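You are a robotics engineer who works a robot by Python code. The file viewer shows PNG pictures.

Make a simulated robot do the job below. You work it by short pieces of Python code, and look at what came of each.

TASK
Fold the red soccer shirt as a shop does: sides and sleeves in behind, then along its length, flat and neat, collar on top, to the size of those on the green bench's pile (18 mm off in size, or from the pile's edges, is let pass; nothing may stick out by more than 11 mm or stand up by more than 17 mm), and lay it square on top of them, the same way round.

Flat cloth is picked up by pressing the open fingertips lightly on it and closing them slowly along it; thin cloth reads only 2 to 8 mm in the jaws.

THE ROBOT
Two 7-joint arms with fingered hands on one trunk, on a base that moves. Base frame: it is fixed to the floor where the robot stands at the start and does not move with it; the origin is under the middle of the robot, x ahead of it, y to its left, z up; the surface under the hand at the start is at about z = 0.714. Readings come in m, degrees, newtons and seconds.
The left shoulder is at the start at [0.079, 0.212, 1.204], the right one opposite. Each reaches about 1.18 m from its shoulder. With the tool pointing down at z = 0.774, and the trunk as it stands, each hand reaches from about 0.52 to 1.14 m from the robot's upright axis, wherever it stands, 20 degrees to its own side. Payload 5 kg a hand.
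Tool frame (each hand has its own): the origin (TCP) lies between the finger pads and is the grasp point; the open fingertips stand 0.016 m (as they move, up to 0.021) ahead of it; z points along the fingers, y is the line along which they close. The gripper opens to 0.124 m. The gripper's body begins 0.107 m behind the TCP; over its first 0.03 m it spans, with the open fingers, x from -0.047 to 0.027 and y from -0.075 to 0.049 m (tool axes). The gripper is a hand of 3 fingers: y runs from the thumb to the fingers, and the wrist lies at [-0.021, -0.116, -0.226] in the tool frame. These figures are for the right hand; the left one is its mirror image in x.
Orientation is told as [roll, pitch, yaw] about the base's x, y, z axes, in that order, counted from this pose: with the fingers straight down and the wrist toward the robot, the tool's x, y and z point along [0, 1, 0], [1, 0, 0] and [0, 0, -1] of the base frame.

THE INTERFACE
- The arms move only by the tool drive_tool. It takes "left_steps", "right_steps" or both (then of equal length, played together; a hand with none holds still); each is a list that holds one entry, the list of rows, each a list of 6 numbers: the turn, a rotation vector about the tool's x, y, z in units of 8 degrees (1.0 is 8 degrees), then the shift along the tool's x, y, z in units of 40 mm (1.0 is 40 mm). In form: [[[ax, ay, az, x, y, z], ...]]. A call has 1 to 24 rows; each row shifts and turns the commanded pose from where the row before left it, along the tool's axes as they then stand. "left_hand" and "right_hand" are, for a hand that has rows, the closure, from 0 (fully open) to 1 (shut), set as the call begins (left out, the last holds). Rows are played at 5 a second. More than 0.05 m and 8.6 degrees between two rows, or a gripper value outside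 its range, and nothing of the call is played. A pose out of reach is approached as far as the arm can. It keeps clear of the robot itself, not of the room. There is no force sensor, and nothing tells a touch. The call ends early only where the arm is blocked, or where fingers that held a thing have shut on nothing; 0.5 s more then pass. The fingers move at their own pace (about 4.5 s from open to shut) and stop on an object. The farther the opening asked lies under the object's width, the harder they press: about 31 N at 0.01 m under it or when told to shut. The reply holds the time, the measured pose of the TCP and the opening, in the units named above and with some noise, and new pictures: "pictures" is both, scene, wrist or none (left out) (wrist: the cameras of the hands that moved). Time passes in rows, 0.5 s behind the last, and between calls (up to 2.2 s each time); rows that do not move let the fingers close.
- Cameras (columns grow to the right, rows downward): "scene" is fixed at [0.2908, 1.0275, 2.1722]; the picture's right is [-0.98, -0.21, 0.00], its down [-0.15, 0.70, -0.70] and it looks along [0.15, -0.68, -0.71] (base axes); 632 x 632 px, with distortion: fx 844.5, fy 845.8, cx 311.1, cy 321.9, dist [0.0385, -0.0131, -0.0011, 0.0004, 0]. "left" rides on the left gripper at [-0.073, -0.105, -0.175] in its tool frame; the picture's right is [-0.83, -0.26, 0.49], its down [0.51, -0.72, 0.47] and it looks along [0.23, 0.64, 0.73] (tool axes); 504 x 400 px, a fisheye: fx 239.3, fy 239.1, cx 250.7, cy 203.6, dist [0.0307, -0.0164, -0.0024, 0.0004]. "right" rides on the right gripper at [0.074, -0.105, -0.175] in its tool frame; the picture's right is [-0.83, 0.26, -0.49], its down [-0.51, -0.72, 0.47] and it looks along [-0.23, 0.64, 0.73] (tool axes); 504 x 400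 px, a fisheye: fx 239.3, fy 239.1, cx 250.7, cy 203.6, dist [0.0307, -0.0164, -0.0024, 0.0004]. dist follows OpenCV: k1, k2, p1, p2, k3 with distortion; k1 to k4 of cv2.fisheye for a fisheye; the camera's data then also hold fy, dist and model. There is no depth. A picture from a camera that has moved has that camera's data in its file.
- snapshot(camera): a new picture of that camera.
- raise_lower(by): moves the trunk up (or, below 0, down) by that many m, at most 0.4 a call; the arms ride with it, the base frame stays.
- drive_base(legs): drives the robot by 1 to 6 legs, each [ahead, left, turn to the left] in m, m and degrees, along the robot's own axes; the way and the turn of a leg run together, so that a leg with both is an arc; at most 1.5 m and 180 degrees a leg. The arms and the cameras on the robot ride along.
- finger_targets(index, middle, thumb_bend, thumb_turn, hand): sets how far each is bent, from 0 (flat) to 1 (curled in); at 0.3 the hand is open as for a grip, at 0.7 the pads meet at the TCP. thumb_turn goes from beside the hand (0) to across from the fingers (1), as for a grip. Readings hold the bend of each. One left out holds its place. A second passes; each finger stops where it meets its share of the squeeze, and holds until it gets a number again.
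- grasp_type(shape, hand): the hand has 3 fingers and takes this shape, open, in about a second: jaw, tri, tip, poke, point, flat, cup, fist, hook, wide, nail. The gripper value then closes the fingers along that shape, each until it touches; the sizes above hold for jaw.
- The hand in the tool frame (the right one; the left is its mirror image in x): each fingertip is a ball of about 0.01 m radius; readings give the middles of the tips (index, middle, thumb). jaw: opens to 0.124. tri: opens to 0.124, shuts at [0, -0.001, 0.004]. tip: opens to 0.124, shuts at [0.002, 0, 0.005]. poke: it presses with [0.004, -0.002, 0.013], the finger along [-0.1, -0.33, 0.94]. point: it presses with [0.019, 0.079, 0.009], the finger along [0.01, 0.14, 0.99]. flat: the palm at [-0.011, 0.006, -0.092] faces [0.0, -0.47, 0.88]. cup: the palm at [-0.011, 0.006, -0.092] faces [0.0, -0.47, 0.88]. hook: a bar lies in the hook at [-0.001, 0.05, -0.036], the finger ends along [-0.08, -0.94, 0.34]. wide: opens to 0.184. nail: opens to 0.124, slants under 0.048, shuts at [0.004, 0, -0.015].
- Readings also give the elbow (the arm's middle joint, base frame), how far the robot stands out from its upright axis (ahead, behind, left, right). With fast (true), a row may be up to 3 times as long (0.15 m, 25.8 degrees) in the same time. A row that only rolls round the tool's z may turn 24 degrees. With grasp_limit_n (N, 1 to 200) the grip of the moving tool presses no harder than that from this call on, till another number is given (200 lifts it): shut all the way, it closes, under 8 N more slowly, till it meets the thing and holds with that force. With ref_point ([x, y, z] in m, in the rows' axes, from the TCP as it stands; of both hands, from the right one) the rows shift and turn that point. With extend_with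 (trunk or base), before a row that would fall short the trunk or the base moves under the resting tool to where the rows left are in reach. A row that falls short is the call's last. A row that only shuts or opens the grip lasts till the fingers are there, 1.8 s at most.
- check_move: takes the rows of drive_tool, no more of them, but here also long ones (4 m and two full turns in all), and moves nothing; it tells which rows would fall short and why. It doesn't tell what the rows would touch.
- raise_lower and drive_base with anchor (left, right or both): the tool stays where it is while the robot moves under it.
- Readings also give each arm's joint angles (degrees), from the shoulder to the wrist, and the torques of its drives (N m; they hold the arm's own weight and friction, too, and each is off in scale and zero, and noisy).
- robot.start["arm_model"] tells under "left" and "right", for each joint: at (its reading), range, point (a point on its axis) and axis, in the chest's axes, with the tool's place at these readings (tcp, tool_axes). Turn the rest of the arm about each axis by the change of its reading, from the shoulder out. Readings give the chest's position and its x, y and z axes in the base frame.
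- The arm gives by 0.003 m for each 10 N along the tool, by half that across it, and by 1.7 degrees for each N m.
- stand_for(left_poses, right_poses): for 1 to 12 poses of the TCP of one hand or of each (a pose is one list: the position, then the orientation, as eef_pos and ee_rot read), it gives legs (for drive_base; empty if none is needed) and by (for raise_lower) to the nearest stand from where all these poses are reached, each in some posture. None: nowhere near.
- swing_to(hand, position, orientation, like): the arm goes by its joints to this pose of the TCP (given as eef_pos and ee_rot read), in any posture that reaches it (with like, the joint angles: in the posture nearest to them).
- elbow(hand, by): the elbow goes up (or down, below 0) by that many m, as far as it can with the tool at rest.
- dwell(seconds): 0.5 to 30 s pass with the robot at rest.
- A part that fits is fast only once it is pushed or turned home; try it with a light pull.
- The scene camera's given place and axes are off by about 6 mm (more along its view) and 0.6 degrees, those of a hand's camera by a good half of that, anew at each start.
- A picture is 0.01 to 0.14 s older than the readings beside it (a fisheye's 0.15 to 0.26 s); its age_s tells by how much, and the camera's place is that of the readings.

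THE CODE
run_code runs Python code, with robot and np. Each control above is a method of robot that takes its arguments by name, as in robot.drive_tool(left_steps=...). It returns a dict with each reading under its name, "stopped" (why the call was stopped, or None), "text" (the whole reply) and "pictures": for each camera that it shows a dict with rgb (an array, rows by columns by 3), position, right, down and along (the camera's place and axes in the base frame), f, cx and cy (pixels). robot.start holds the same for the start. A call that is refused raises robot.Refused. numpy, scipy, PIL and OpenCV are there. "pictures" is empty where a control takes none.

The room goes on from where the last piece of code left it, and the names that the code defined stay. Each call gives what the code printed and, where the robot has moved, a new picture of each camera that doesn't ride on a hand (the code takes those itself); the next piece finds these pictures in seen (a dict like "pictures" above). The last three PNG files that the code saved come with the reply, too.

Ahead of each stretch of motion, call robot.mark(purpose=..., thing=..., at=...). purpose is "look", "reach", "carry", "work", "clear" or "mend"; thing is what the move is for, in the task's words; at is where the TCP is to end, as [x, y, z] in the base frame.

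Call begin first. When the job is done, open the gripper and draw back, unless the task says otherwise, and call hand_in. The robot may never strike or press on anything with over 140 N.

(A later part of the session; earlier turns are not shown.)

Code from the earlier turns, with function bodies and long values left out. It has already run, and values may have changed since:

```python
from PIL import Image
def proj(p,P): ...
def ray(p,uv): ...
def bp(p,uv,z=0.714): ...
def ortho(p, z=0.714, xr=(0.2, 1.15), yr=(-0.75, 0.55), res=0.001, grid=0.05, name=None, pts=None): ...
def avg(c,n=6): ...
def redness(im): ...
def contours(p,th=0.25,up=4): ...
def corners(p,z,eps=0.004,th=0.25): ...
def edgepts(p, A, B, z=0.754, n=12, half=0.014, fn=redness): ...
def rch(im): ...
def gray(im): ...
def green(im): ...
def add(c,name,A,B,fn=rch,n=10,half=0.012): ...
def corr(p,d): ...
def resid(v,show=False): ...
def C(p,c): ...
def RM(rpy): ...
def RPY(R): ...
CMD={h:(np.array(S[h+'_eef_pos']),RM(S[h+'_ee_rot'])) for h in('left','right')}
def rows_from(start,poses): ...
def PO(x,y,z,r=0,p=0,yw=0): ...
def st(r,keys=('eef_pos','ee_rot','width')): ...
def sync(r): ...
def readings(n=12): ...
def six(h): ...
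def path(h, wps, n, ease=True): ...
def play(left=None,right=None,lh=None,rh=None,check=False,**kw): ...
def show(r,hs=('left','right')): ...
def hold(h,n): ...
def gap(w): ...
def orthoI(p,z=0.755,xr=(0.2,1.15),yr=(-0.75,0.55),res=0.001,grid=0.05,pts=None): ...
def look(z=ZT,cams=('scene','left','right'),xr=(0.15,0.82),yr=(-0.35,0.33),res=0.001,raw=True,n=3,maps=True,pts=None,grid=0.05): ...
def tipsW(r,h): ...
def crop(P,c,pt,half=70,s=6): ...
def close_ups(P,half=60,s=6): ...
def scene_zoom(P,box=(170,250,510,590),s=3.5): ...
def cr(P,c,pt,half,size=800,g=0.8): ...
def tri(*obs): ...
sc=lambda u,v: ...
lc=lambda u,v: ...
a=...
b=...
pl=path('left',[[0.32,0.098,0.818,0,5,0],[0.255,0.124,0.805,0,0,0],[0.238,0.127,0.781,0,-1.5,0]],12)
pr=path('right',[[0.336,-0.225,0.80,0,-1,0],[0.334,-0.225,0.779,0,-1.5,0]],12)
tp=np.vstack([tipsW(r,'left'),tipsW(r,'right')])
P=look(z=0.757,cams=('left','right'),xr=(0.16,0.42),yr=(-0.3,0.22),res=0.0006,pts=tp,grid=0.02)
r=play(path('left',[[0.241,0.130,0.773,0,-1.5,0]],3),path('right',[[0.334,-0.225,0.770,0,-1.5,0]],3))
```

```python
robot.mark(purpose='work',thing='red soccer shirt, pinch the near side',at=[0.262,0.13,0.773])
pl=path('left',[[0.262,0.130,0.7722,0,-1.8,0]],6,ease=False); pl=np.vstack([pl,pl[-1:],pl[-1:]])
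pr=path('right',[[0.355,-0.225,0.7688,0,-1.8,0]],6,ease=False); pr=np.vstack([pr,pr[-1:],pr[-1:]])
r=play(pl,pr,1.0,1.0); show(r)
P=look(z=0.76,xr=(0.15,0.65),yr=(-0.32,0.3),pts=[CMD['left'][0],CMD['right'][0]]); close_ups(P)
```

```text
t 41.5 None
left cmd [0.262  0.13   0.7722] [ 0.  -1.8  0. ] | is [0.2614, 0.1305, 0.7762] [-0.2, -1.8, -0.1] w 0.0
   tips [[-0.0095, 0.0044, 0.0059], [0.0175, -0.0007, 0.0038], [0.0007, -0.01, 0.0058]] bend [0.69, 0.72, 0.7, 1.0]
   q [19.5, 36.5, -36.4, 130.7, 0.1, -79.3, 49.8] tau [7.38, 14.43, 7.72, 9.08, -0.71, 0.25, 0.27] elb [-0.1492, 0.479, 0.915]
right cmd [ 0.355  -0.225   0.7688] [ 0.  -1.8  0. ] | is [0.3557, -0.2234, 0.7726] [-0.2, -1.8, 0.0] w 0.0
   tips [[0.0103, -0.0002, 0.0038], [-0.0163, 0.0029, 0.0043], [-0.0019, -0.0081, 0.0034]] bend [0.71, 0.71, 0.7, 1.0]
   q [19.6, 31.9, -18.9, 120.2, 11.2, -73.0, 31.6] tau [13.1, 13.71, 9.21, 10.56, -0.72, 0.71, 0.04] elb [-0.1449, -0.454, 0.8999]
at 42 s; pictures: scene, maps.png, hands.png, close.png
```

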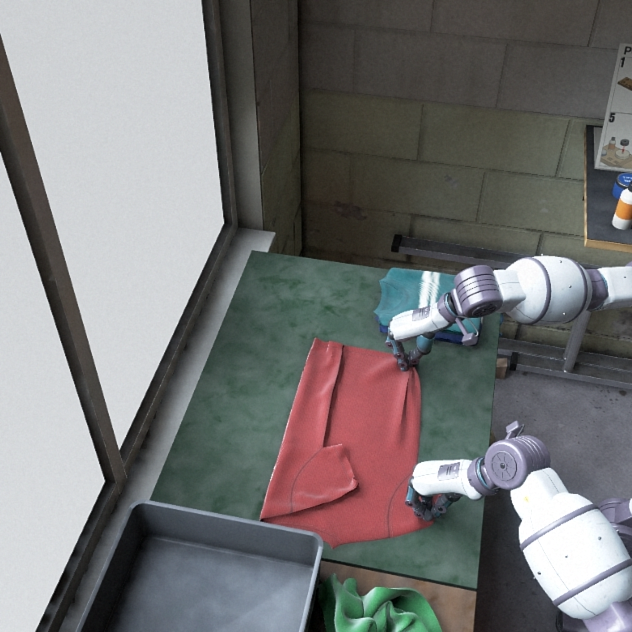

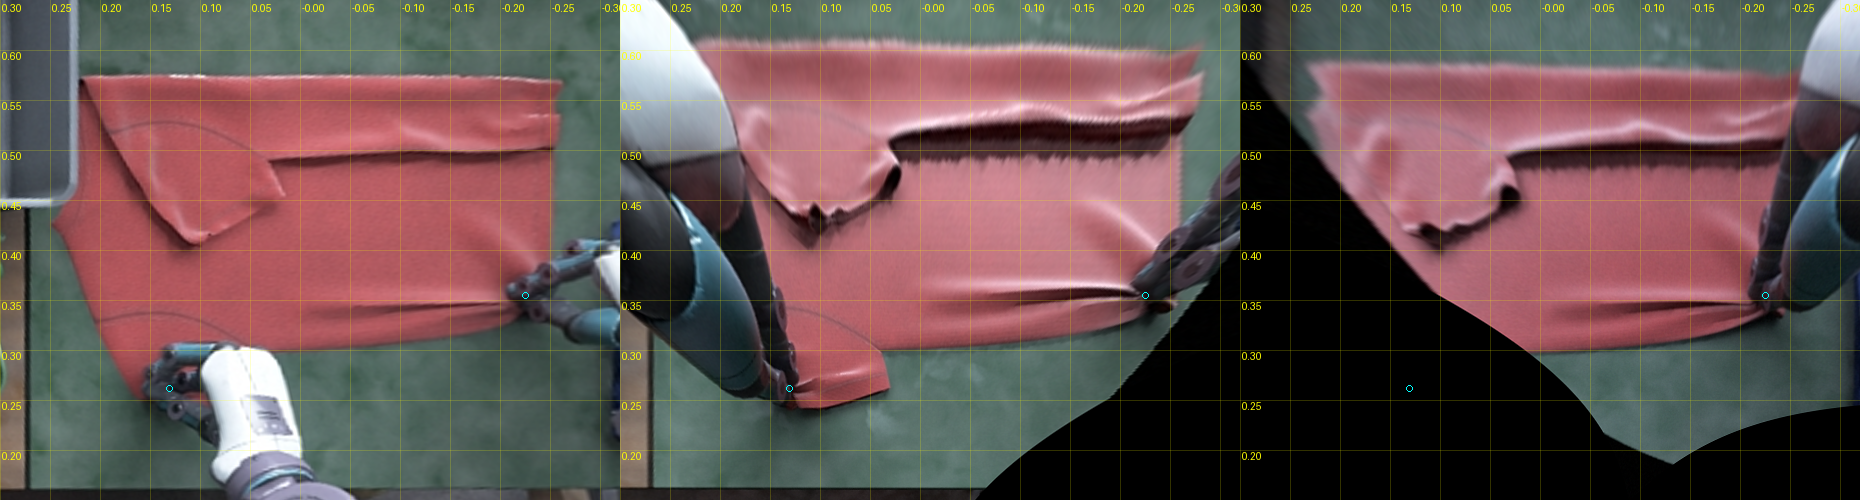

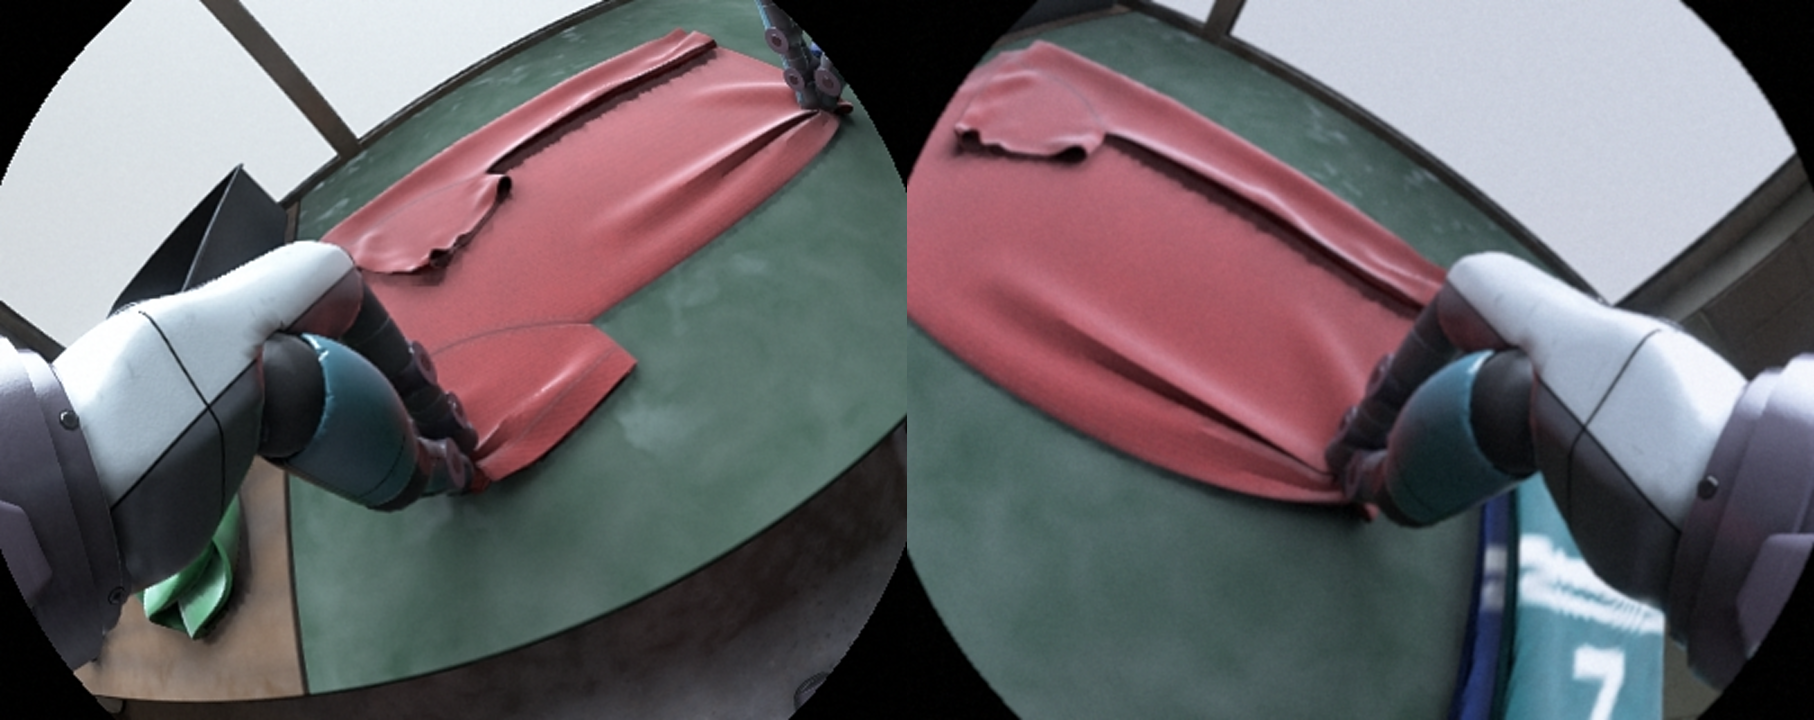

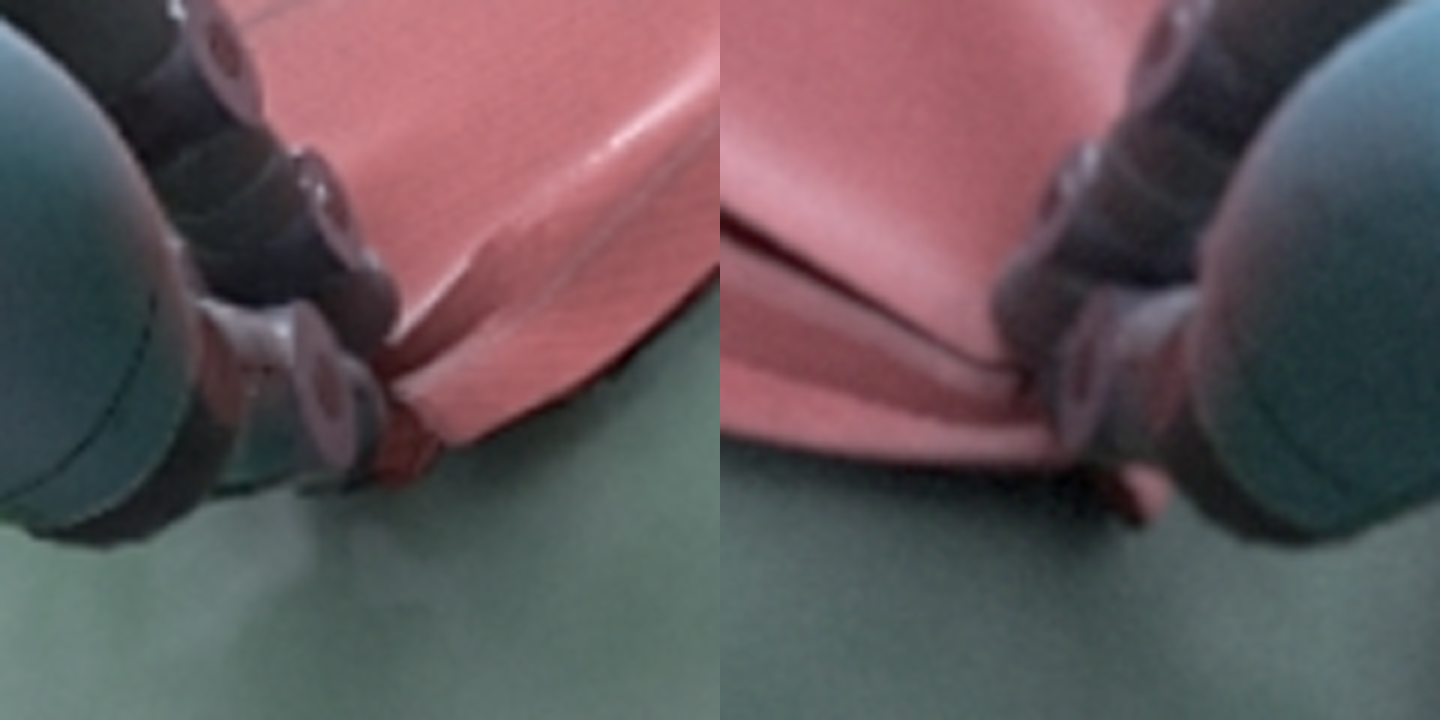

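```python
robot.mark(purpose='work',thing='red soccer shirt, fold the near side and sleeve in',at=[0.50,0.13,0.795])
pl=path('left',[[0.283,0.130,0.808,0,2,0],[0.33,0.130,0.860,0,10,0],[0.39,0.130,0.883,0,20,0]],12)
pr=path('right',[[0.362,-0.225,0.785,0,3,0],[0.375,-0.225,0.799,0,12,0],[0.390,-0.225,0.805,0,22,0]],12)
play(pl,pr,check=True)
r=play(pl,pr); show(r)
P=look(maps=False); scene_zoom(P)
```

```text
left_steps max step 0.019 2.4
right_steps max step 0.006 2.5
['every row is in reach']
t 45.1 None
left cmd [0.39  0.13  0.883] [ 0. 20.  0.] | is [0.3897, 0.1304, 0.8847] [-0.2, 19.6, -0.3] w 0.0
   tips [[-0.0079, 0.0045, 0.0054], [0.0124, 0.0027, 0.0047], [-0.001, -0.0109, 0.0056]] bend [0.68, 0.71, 0.7, 1.0]
   q [47.2, 26.4, -30.5, 113.6, 29.2, -106.6, 38.3] tau [22.77, 9.42, 11.19, 9.07, -0.47, 0.87, 0.28] elb [0.052, 0.407, 0.938]
right cmd [ 0.39  -0.225  0.805] [ 0. 22.  0.] | is [0.3909, -0.2244, 0.8063] [-0.1, 22.2, -0.1] w 0.0
   tips [[0.0103, 0.006, 0.0051], [-0.0157, 0.0065, 0.0046], [-0.0014, -0.007, 0.0025]] bend [0.7, 0.71, 0.71, 1.0]
   q [38.5, 28.3, -21.0, 107.4, 28.1, -99.2, 26.6] tau [26.16, 11.94, 10.61, 12.29, -0.3, 0.83, 0.11] elb [-0.0099, -0.4279, 0.9178]
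at 45 s; pictures: scene, hands.png, zoom.png
```

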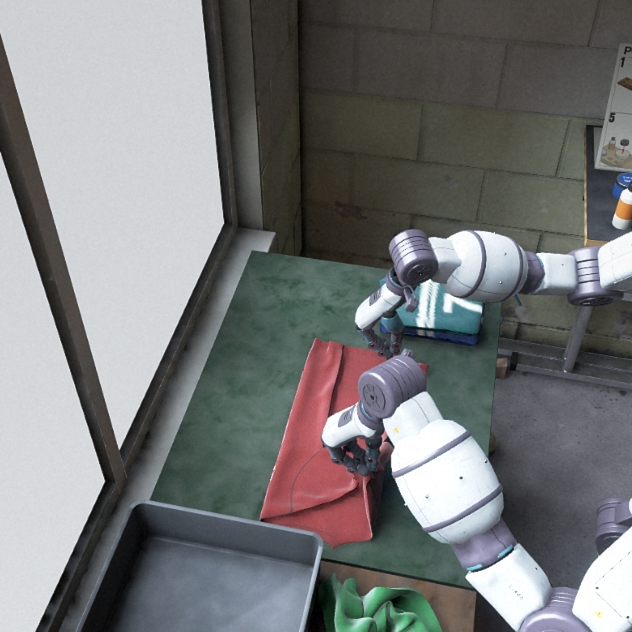

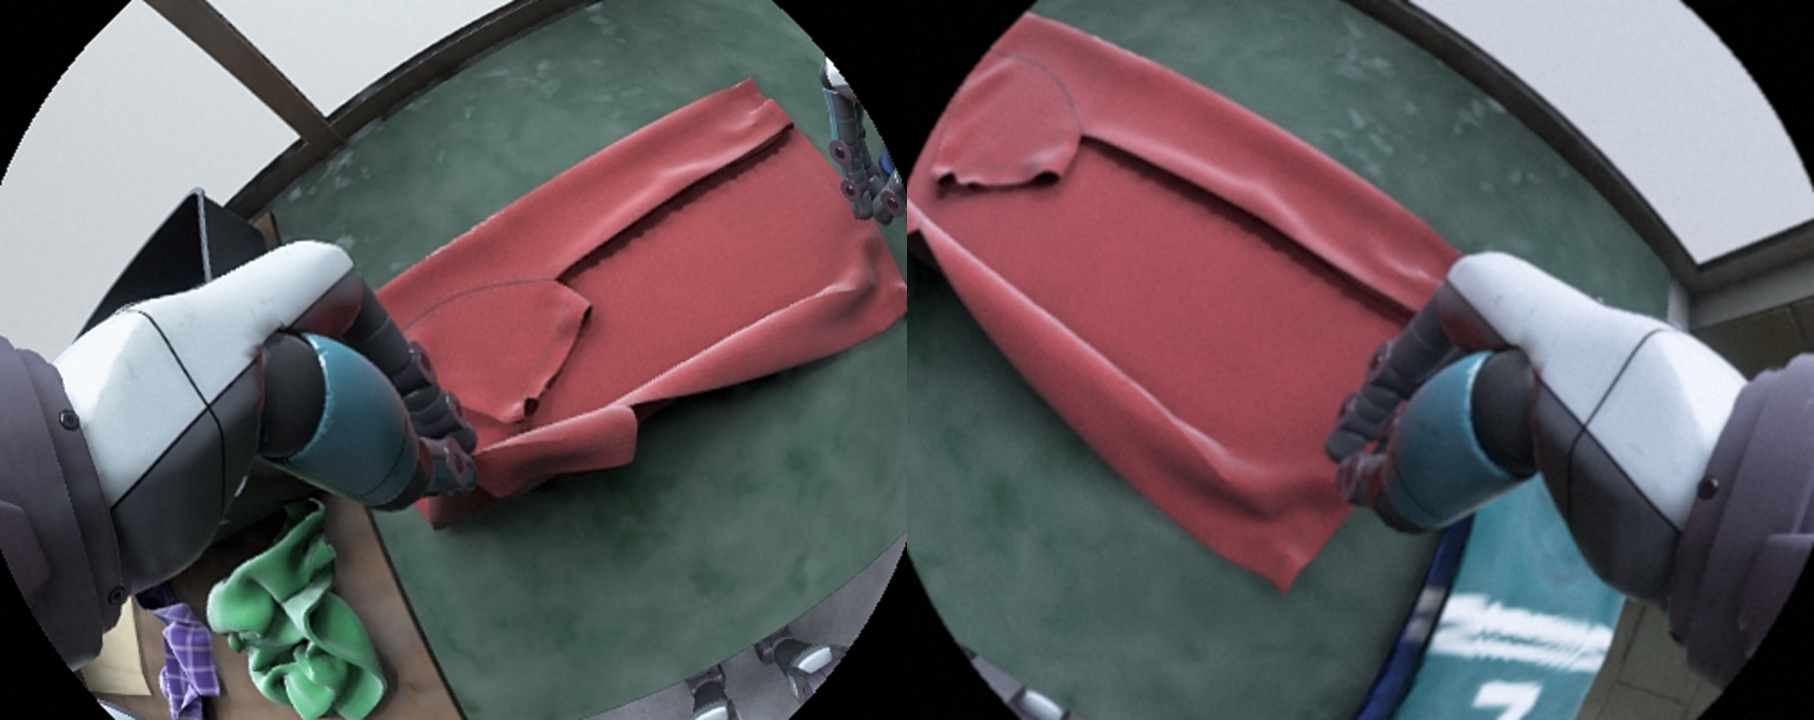

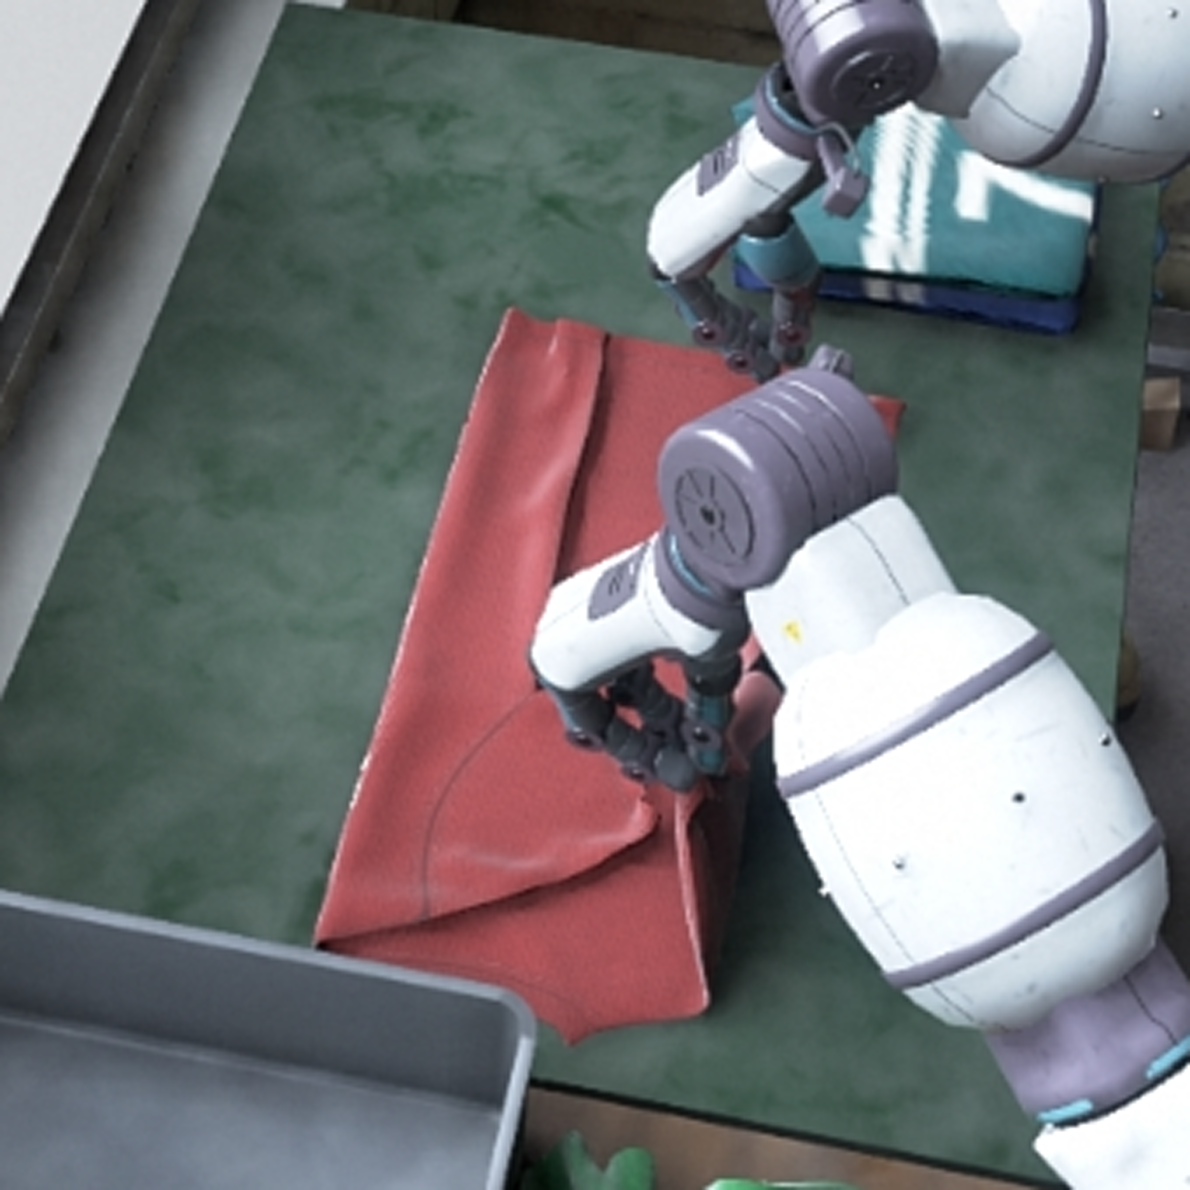

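```python
P=look(z=0.759,cams=('left','right'),xr=(0.25,0.5),yr=(-0.3,0.05),res=0.0004,raw=False,grid=0.02)
```

```text
at 45 s; pictures: maps.png
```

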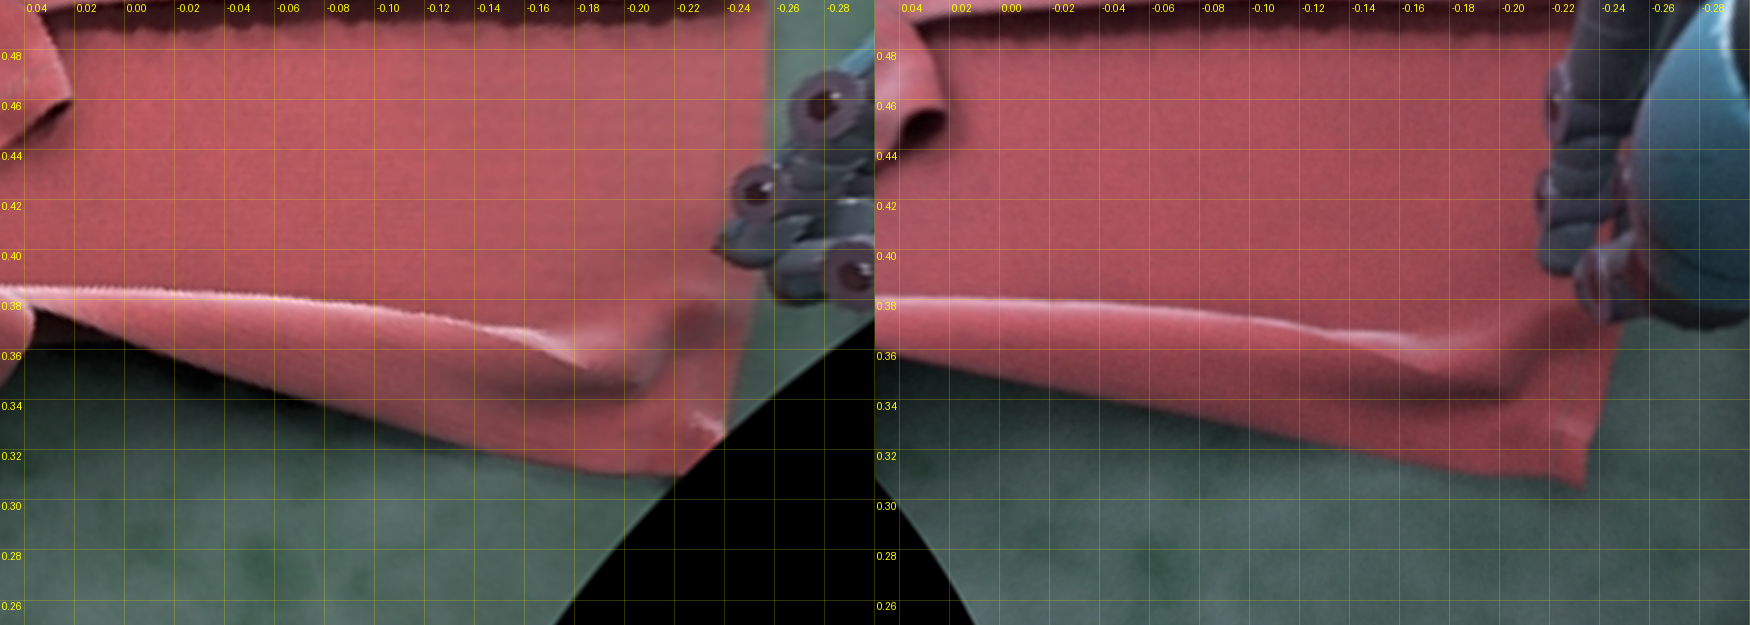

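```python
robot.mark(purpose='mend',thing='red soccer shirt, pinch the near hem corner again',at=[0.372,-0.208,0.769])
pr=path('right',[[0.362,-0.213,0.808,0,8,0],[0.349,-0.208,0.797,0,-1,0],[0.349,-0.208,0.7705,0,-1.8,0]],12)
r=play(None,pr,None,gap(0.047)); show(r,['right'])
P=look(maps=False,raw=False); a=cr(P,'right',CMD['right'][0]+[0,0,-0.01],70,700)
pr=path('right',[[0.372,-0.208,0.7692,0,-1.8,0]],8,ease=False); pr=np.vstack([pr,pr[-1:],pr[-1:]])
r=play(None,pr,None,1.0); show(r,['right'])
P=look(maps=False); Image.fromarray(np.hstack([a,cr(P,'right',CMD['right'][0]+[0,0,-0.01],70,700)])).save('close.png')
```

```text
t 48.0 None
right cmd [ 0.349  -0.208   0.7705] [ 0.  -1.8  0. ] | is [0.35, -0.2071, 0.7724] [0.2, -1.4, -0.1] w 0.0477
   tips [[0.008, 0.0326, 0.0053], [-0.0157, 0.0332, 0.0044], [0.0002, -0.0354, 0.0038]] bend [0.54, 0.55, 0.54, 1.0]
   q [20.0, 31.4, -20.7, 121.0, 10.1, -74.1, 33.3] tau [14.57, 13.38, 8.92, 11.84, -0.41, 0.98, 0.09] elb [-0.1429, -0.4499, 0.8979]
right origin 177 191 scale 5.0
t 50.9 None
right cmd [ 0.372  -0.208   0.7692] [ 0.  -1.8  0. ] | is [0.3725, -0.2068, 0.773] [-0.1, -1.8, -0.1] w 0.0
   tips [[0.0084, 0.0024, 0.0044], [-0.0162, 0.0024, 0.0051], [0.0, -0.0161, 0.0048]] bend [0.7, 0.71, 0.7, 1.0]
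   q [22.6, 30.6, -21.2, 118.4, 10.4, -73.9, 32.4] tau [14.45, 12.73, 8.94, 10.08, -0.79, 0.88, 0.01] elb [-0.1238, -0.4441, 0.8958]
right origin 175 192 scale 5.0
at 51 s; pictures: scene, hands.png, close.png
```

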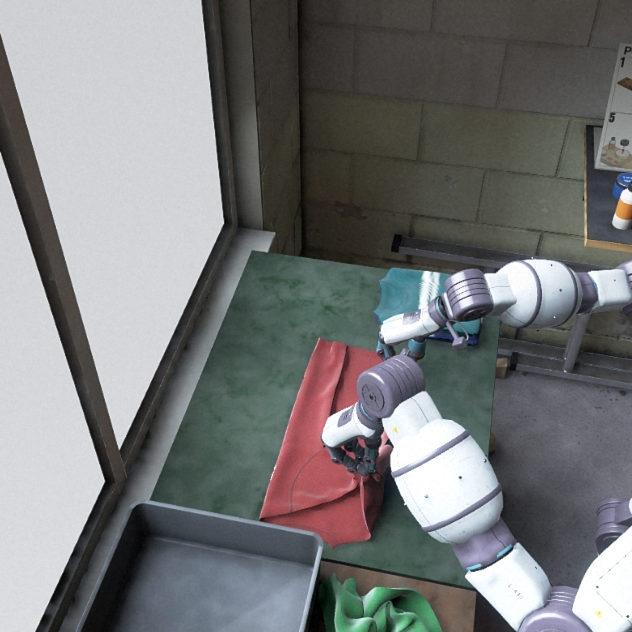

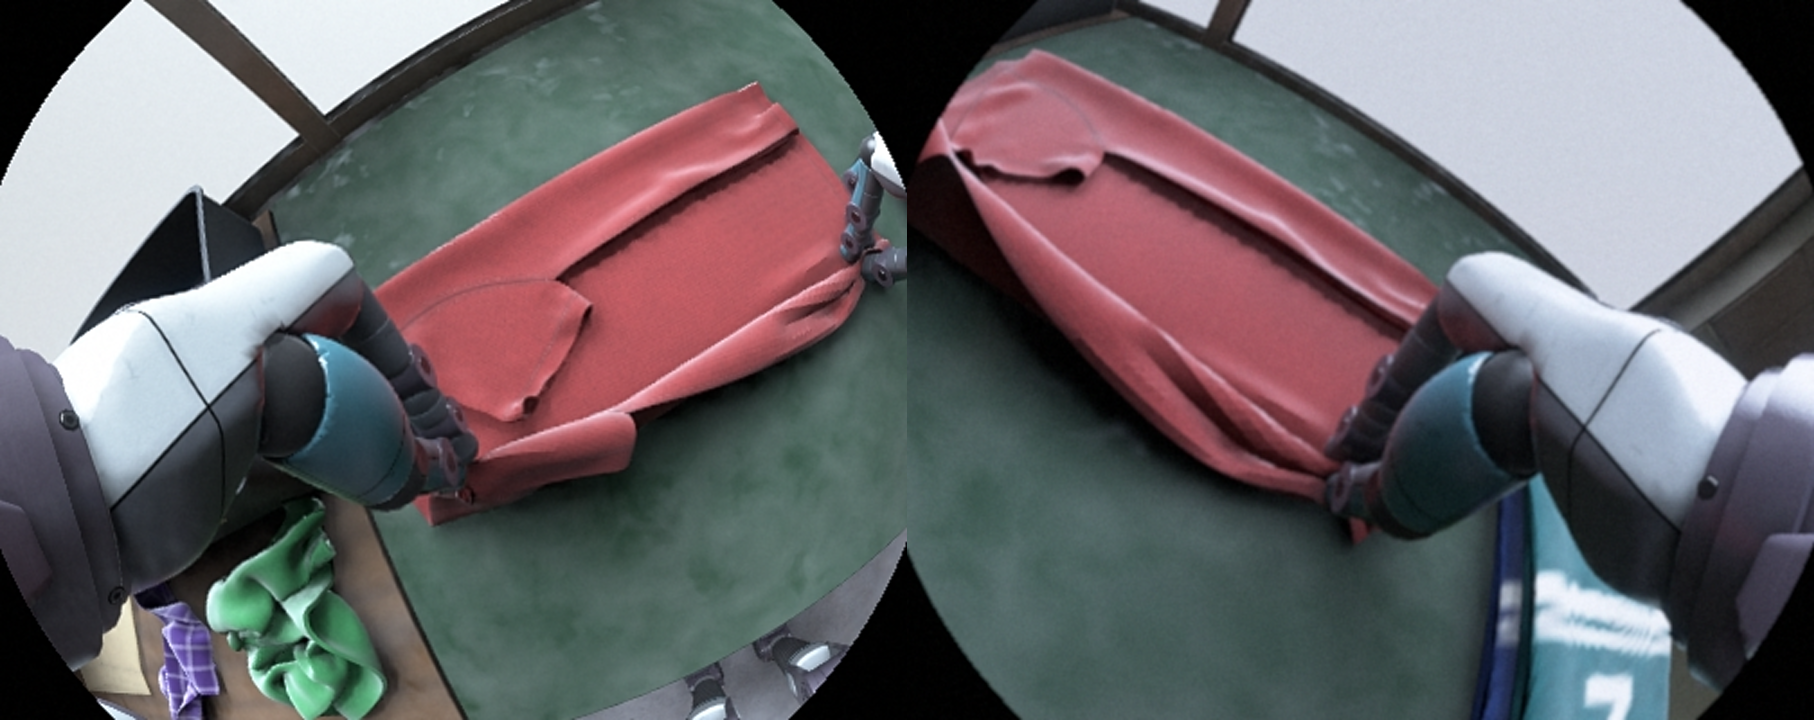

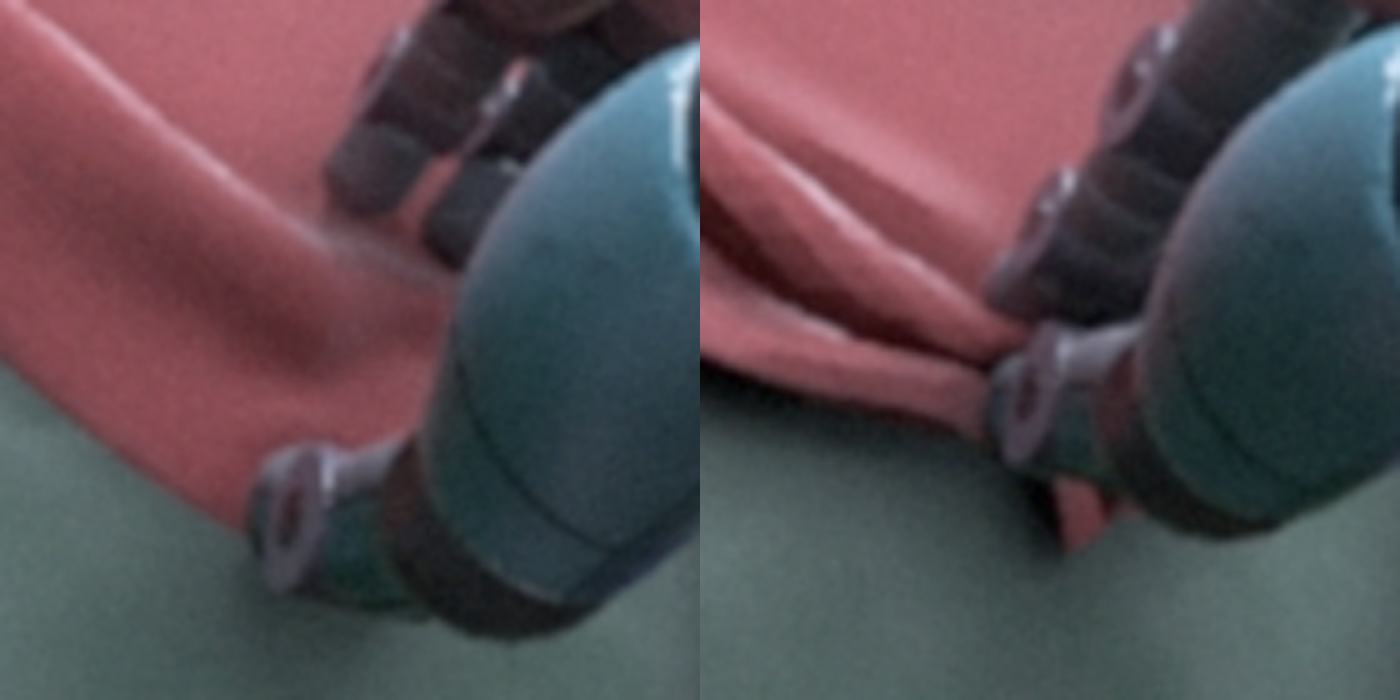

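```python
robot.mark(purpose='work',thing='red soccer shirt, fold the near side and sleeve in',at=[0.50,0.13,0.797])
pl=path('left',[[0.445,0.130,0.862,0,30,0],[0.485,0.130,0.822,0,42,0],[0.500,0.130,0.798,0,48,0]],14)
pr=path('right',[[0.378,-0.209,0.786,0,10,0],[0.396,-0.212,0.795,0,30,0],[0.414,-0.215,0.790,0,45,0]],14)
play(pl,pr,check=True)
```

```text
left_steps max step 0.013 2.7
right_steps max step 0.005 4.3
['every row is in reach']
at 51 s; pictures: scene
```

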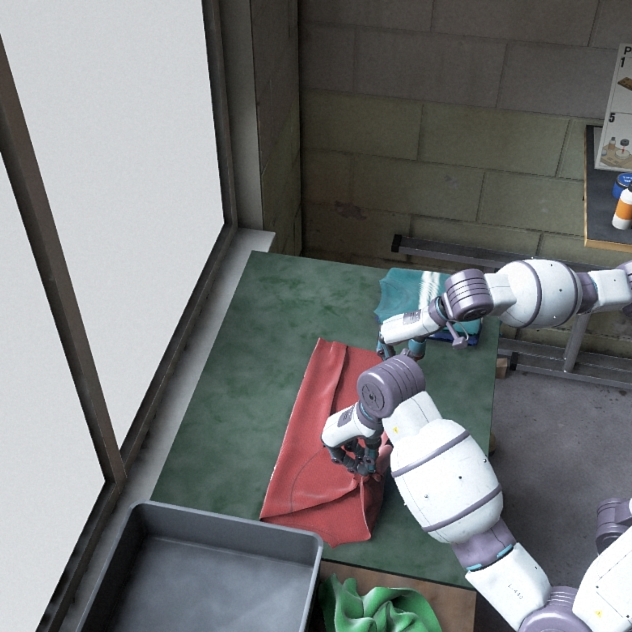

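```python
r=play(pl,pr); show(r)
P=look(z=0.765,xr=(0.25,0.65),yr=(-0.32,0.3),pts=[CMD['left'][0],CMD['right'][0]]); scene_zoom(P)
```

```text
t 54.5 None
left cmd [0.5   0.13  0.798] [ 0. 48.  0.] | is [0.4998, 0.1299, 0.7997] [-0.1, 47.9, -0.3] w 0.0
   tips [[-0.0088, 0.006, 0.0046], [0.0169, 0.0047, 0.0052], [0.0023, -0.0082, 0.0029]] bend [0.71, 0.71, 0.7, 1.0]
   q [64.7, 13.9, -33.8, 64.6, 37.3, -108.6, 23.9] tau [33.61, 3.83, 8.91, 10.01, 0.0, -0.21, 0.21] elb [0.1759, 0.3059, 1.001]
right cmd [ 0.414 -0.215  0.79 ] [ 0. 45.  0.] | is [0.4155, -0.2146, 0.7904] [-0.3, 44.7, -0.1] w 0.0
   tips [[0.0092, 0.0006, 0.0041], [-0.0097, 0.0031, 0.0052], [0.0, -0.0161, 0.0048]] bend [0.71, 0.71, 0.68, 1.0]
   q [52.7, 25.3, -29.9, 85.3, 39.9, -110.3, 25.9] tau [35.27, 9.11, 11.1, 12.05, -0.03, 0.21, -0.08] elb [0.0869, -0.4, 0.959]
at 54 s; pictures: scene, maps.png, hands.png, zoom.png
```

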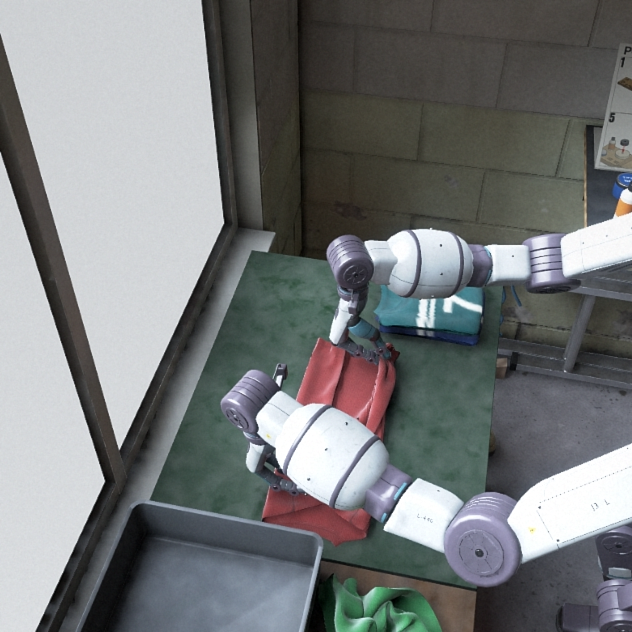

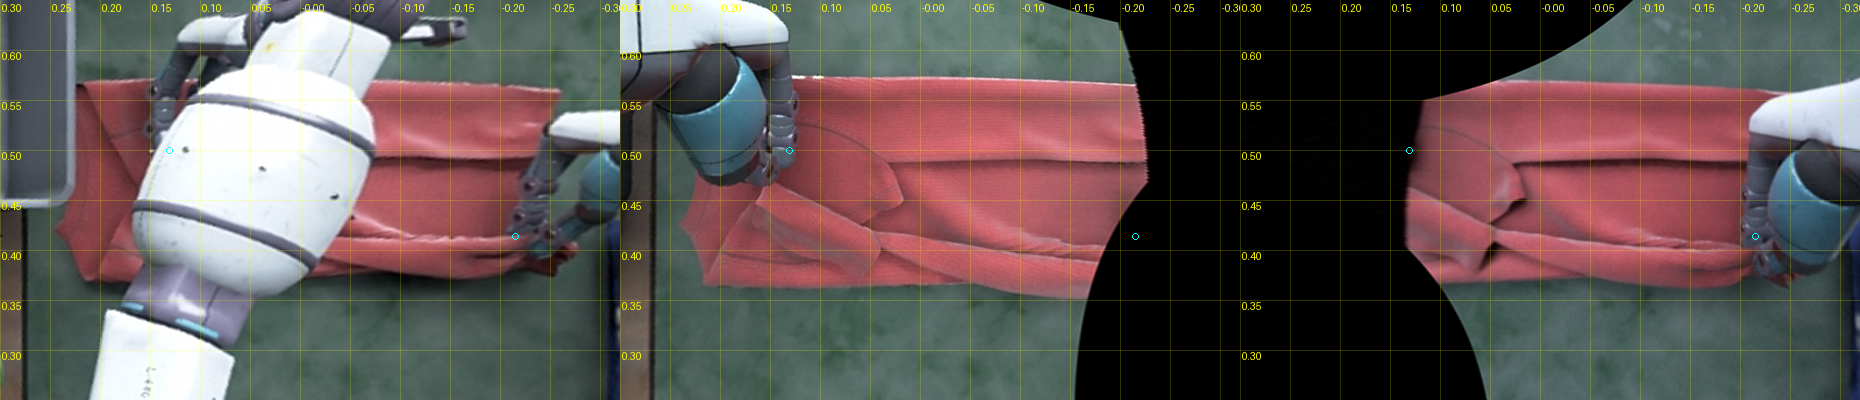

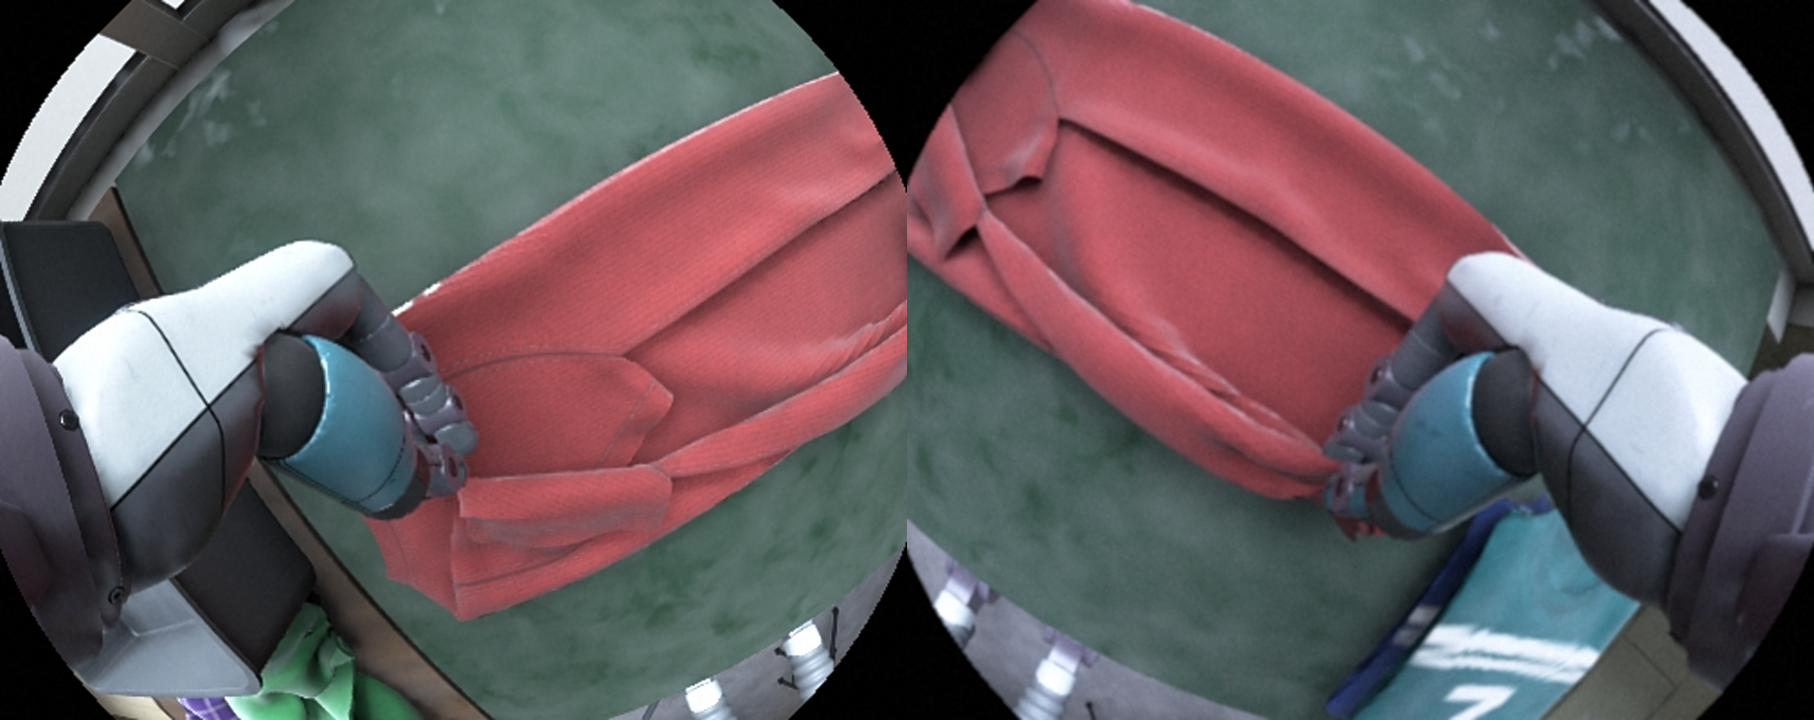

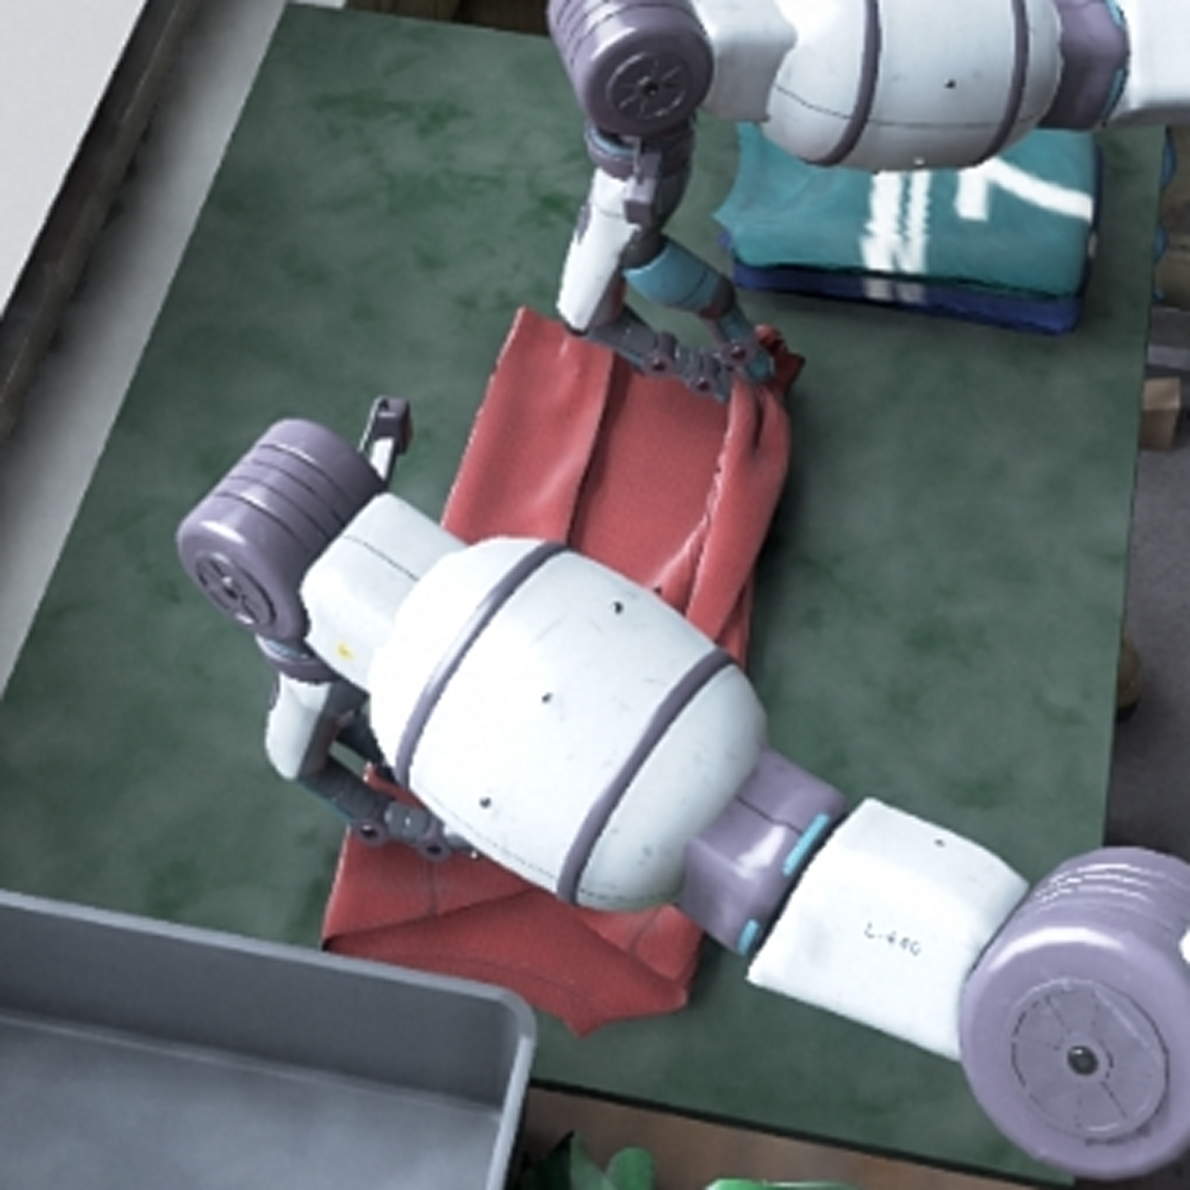

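```python
P=look(z=0.77,cams=('left',),xr=(0.33,0.6),yr=(-0.22,0.27),res=0.0003,raw=False,grid=0.02,n=8)
a=np.array(Image.open('maps.png')); b=orthoI(P['right'],0.77,(0.33,0.6),(-0.3,0.19),0.0003,0.02); Image.fromarray(b).save('maps2.png')
Image.fromarray(np.hstack([cr(P,'right',[0.39,-0.17,0.775],75,800,1.0),cr(P,'scene',[0.41,-0.18,0.775],45,800,1.0)])).save('close.png')
```

```text
right origin 120 176 scale 5.333333333333333
scene origin 333 326 scale 8.88888888888889
at 54 s; pictures: maps.png, maps2.png, close.png
```

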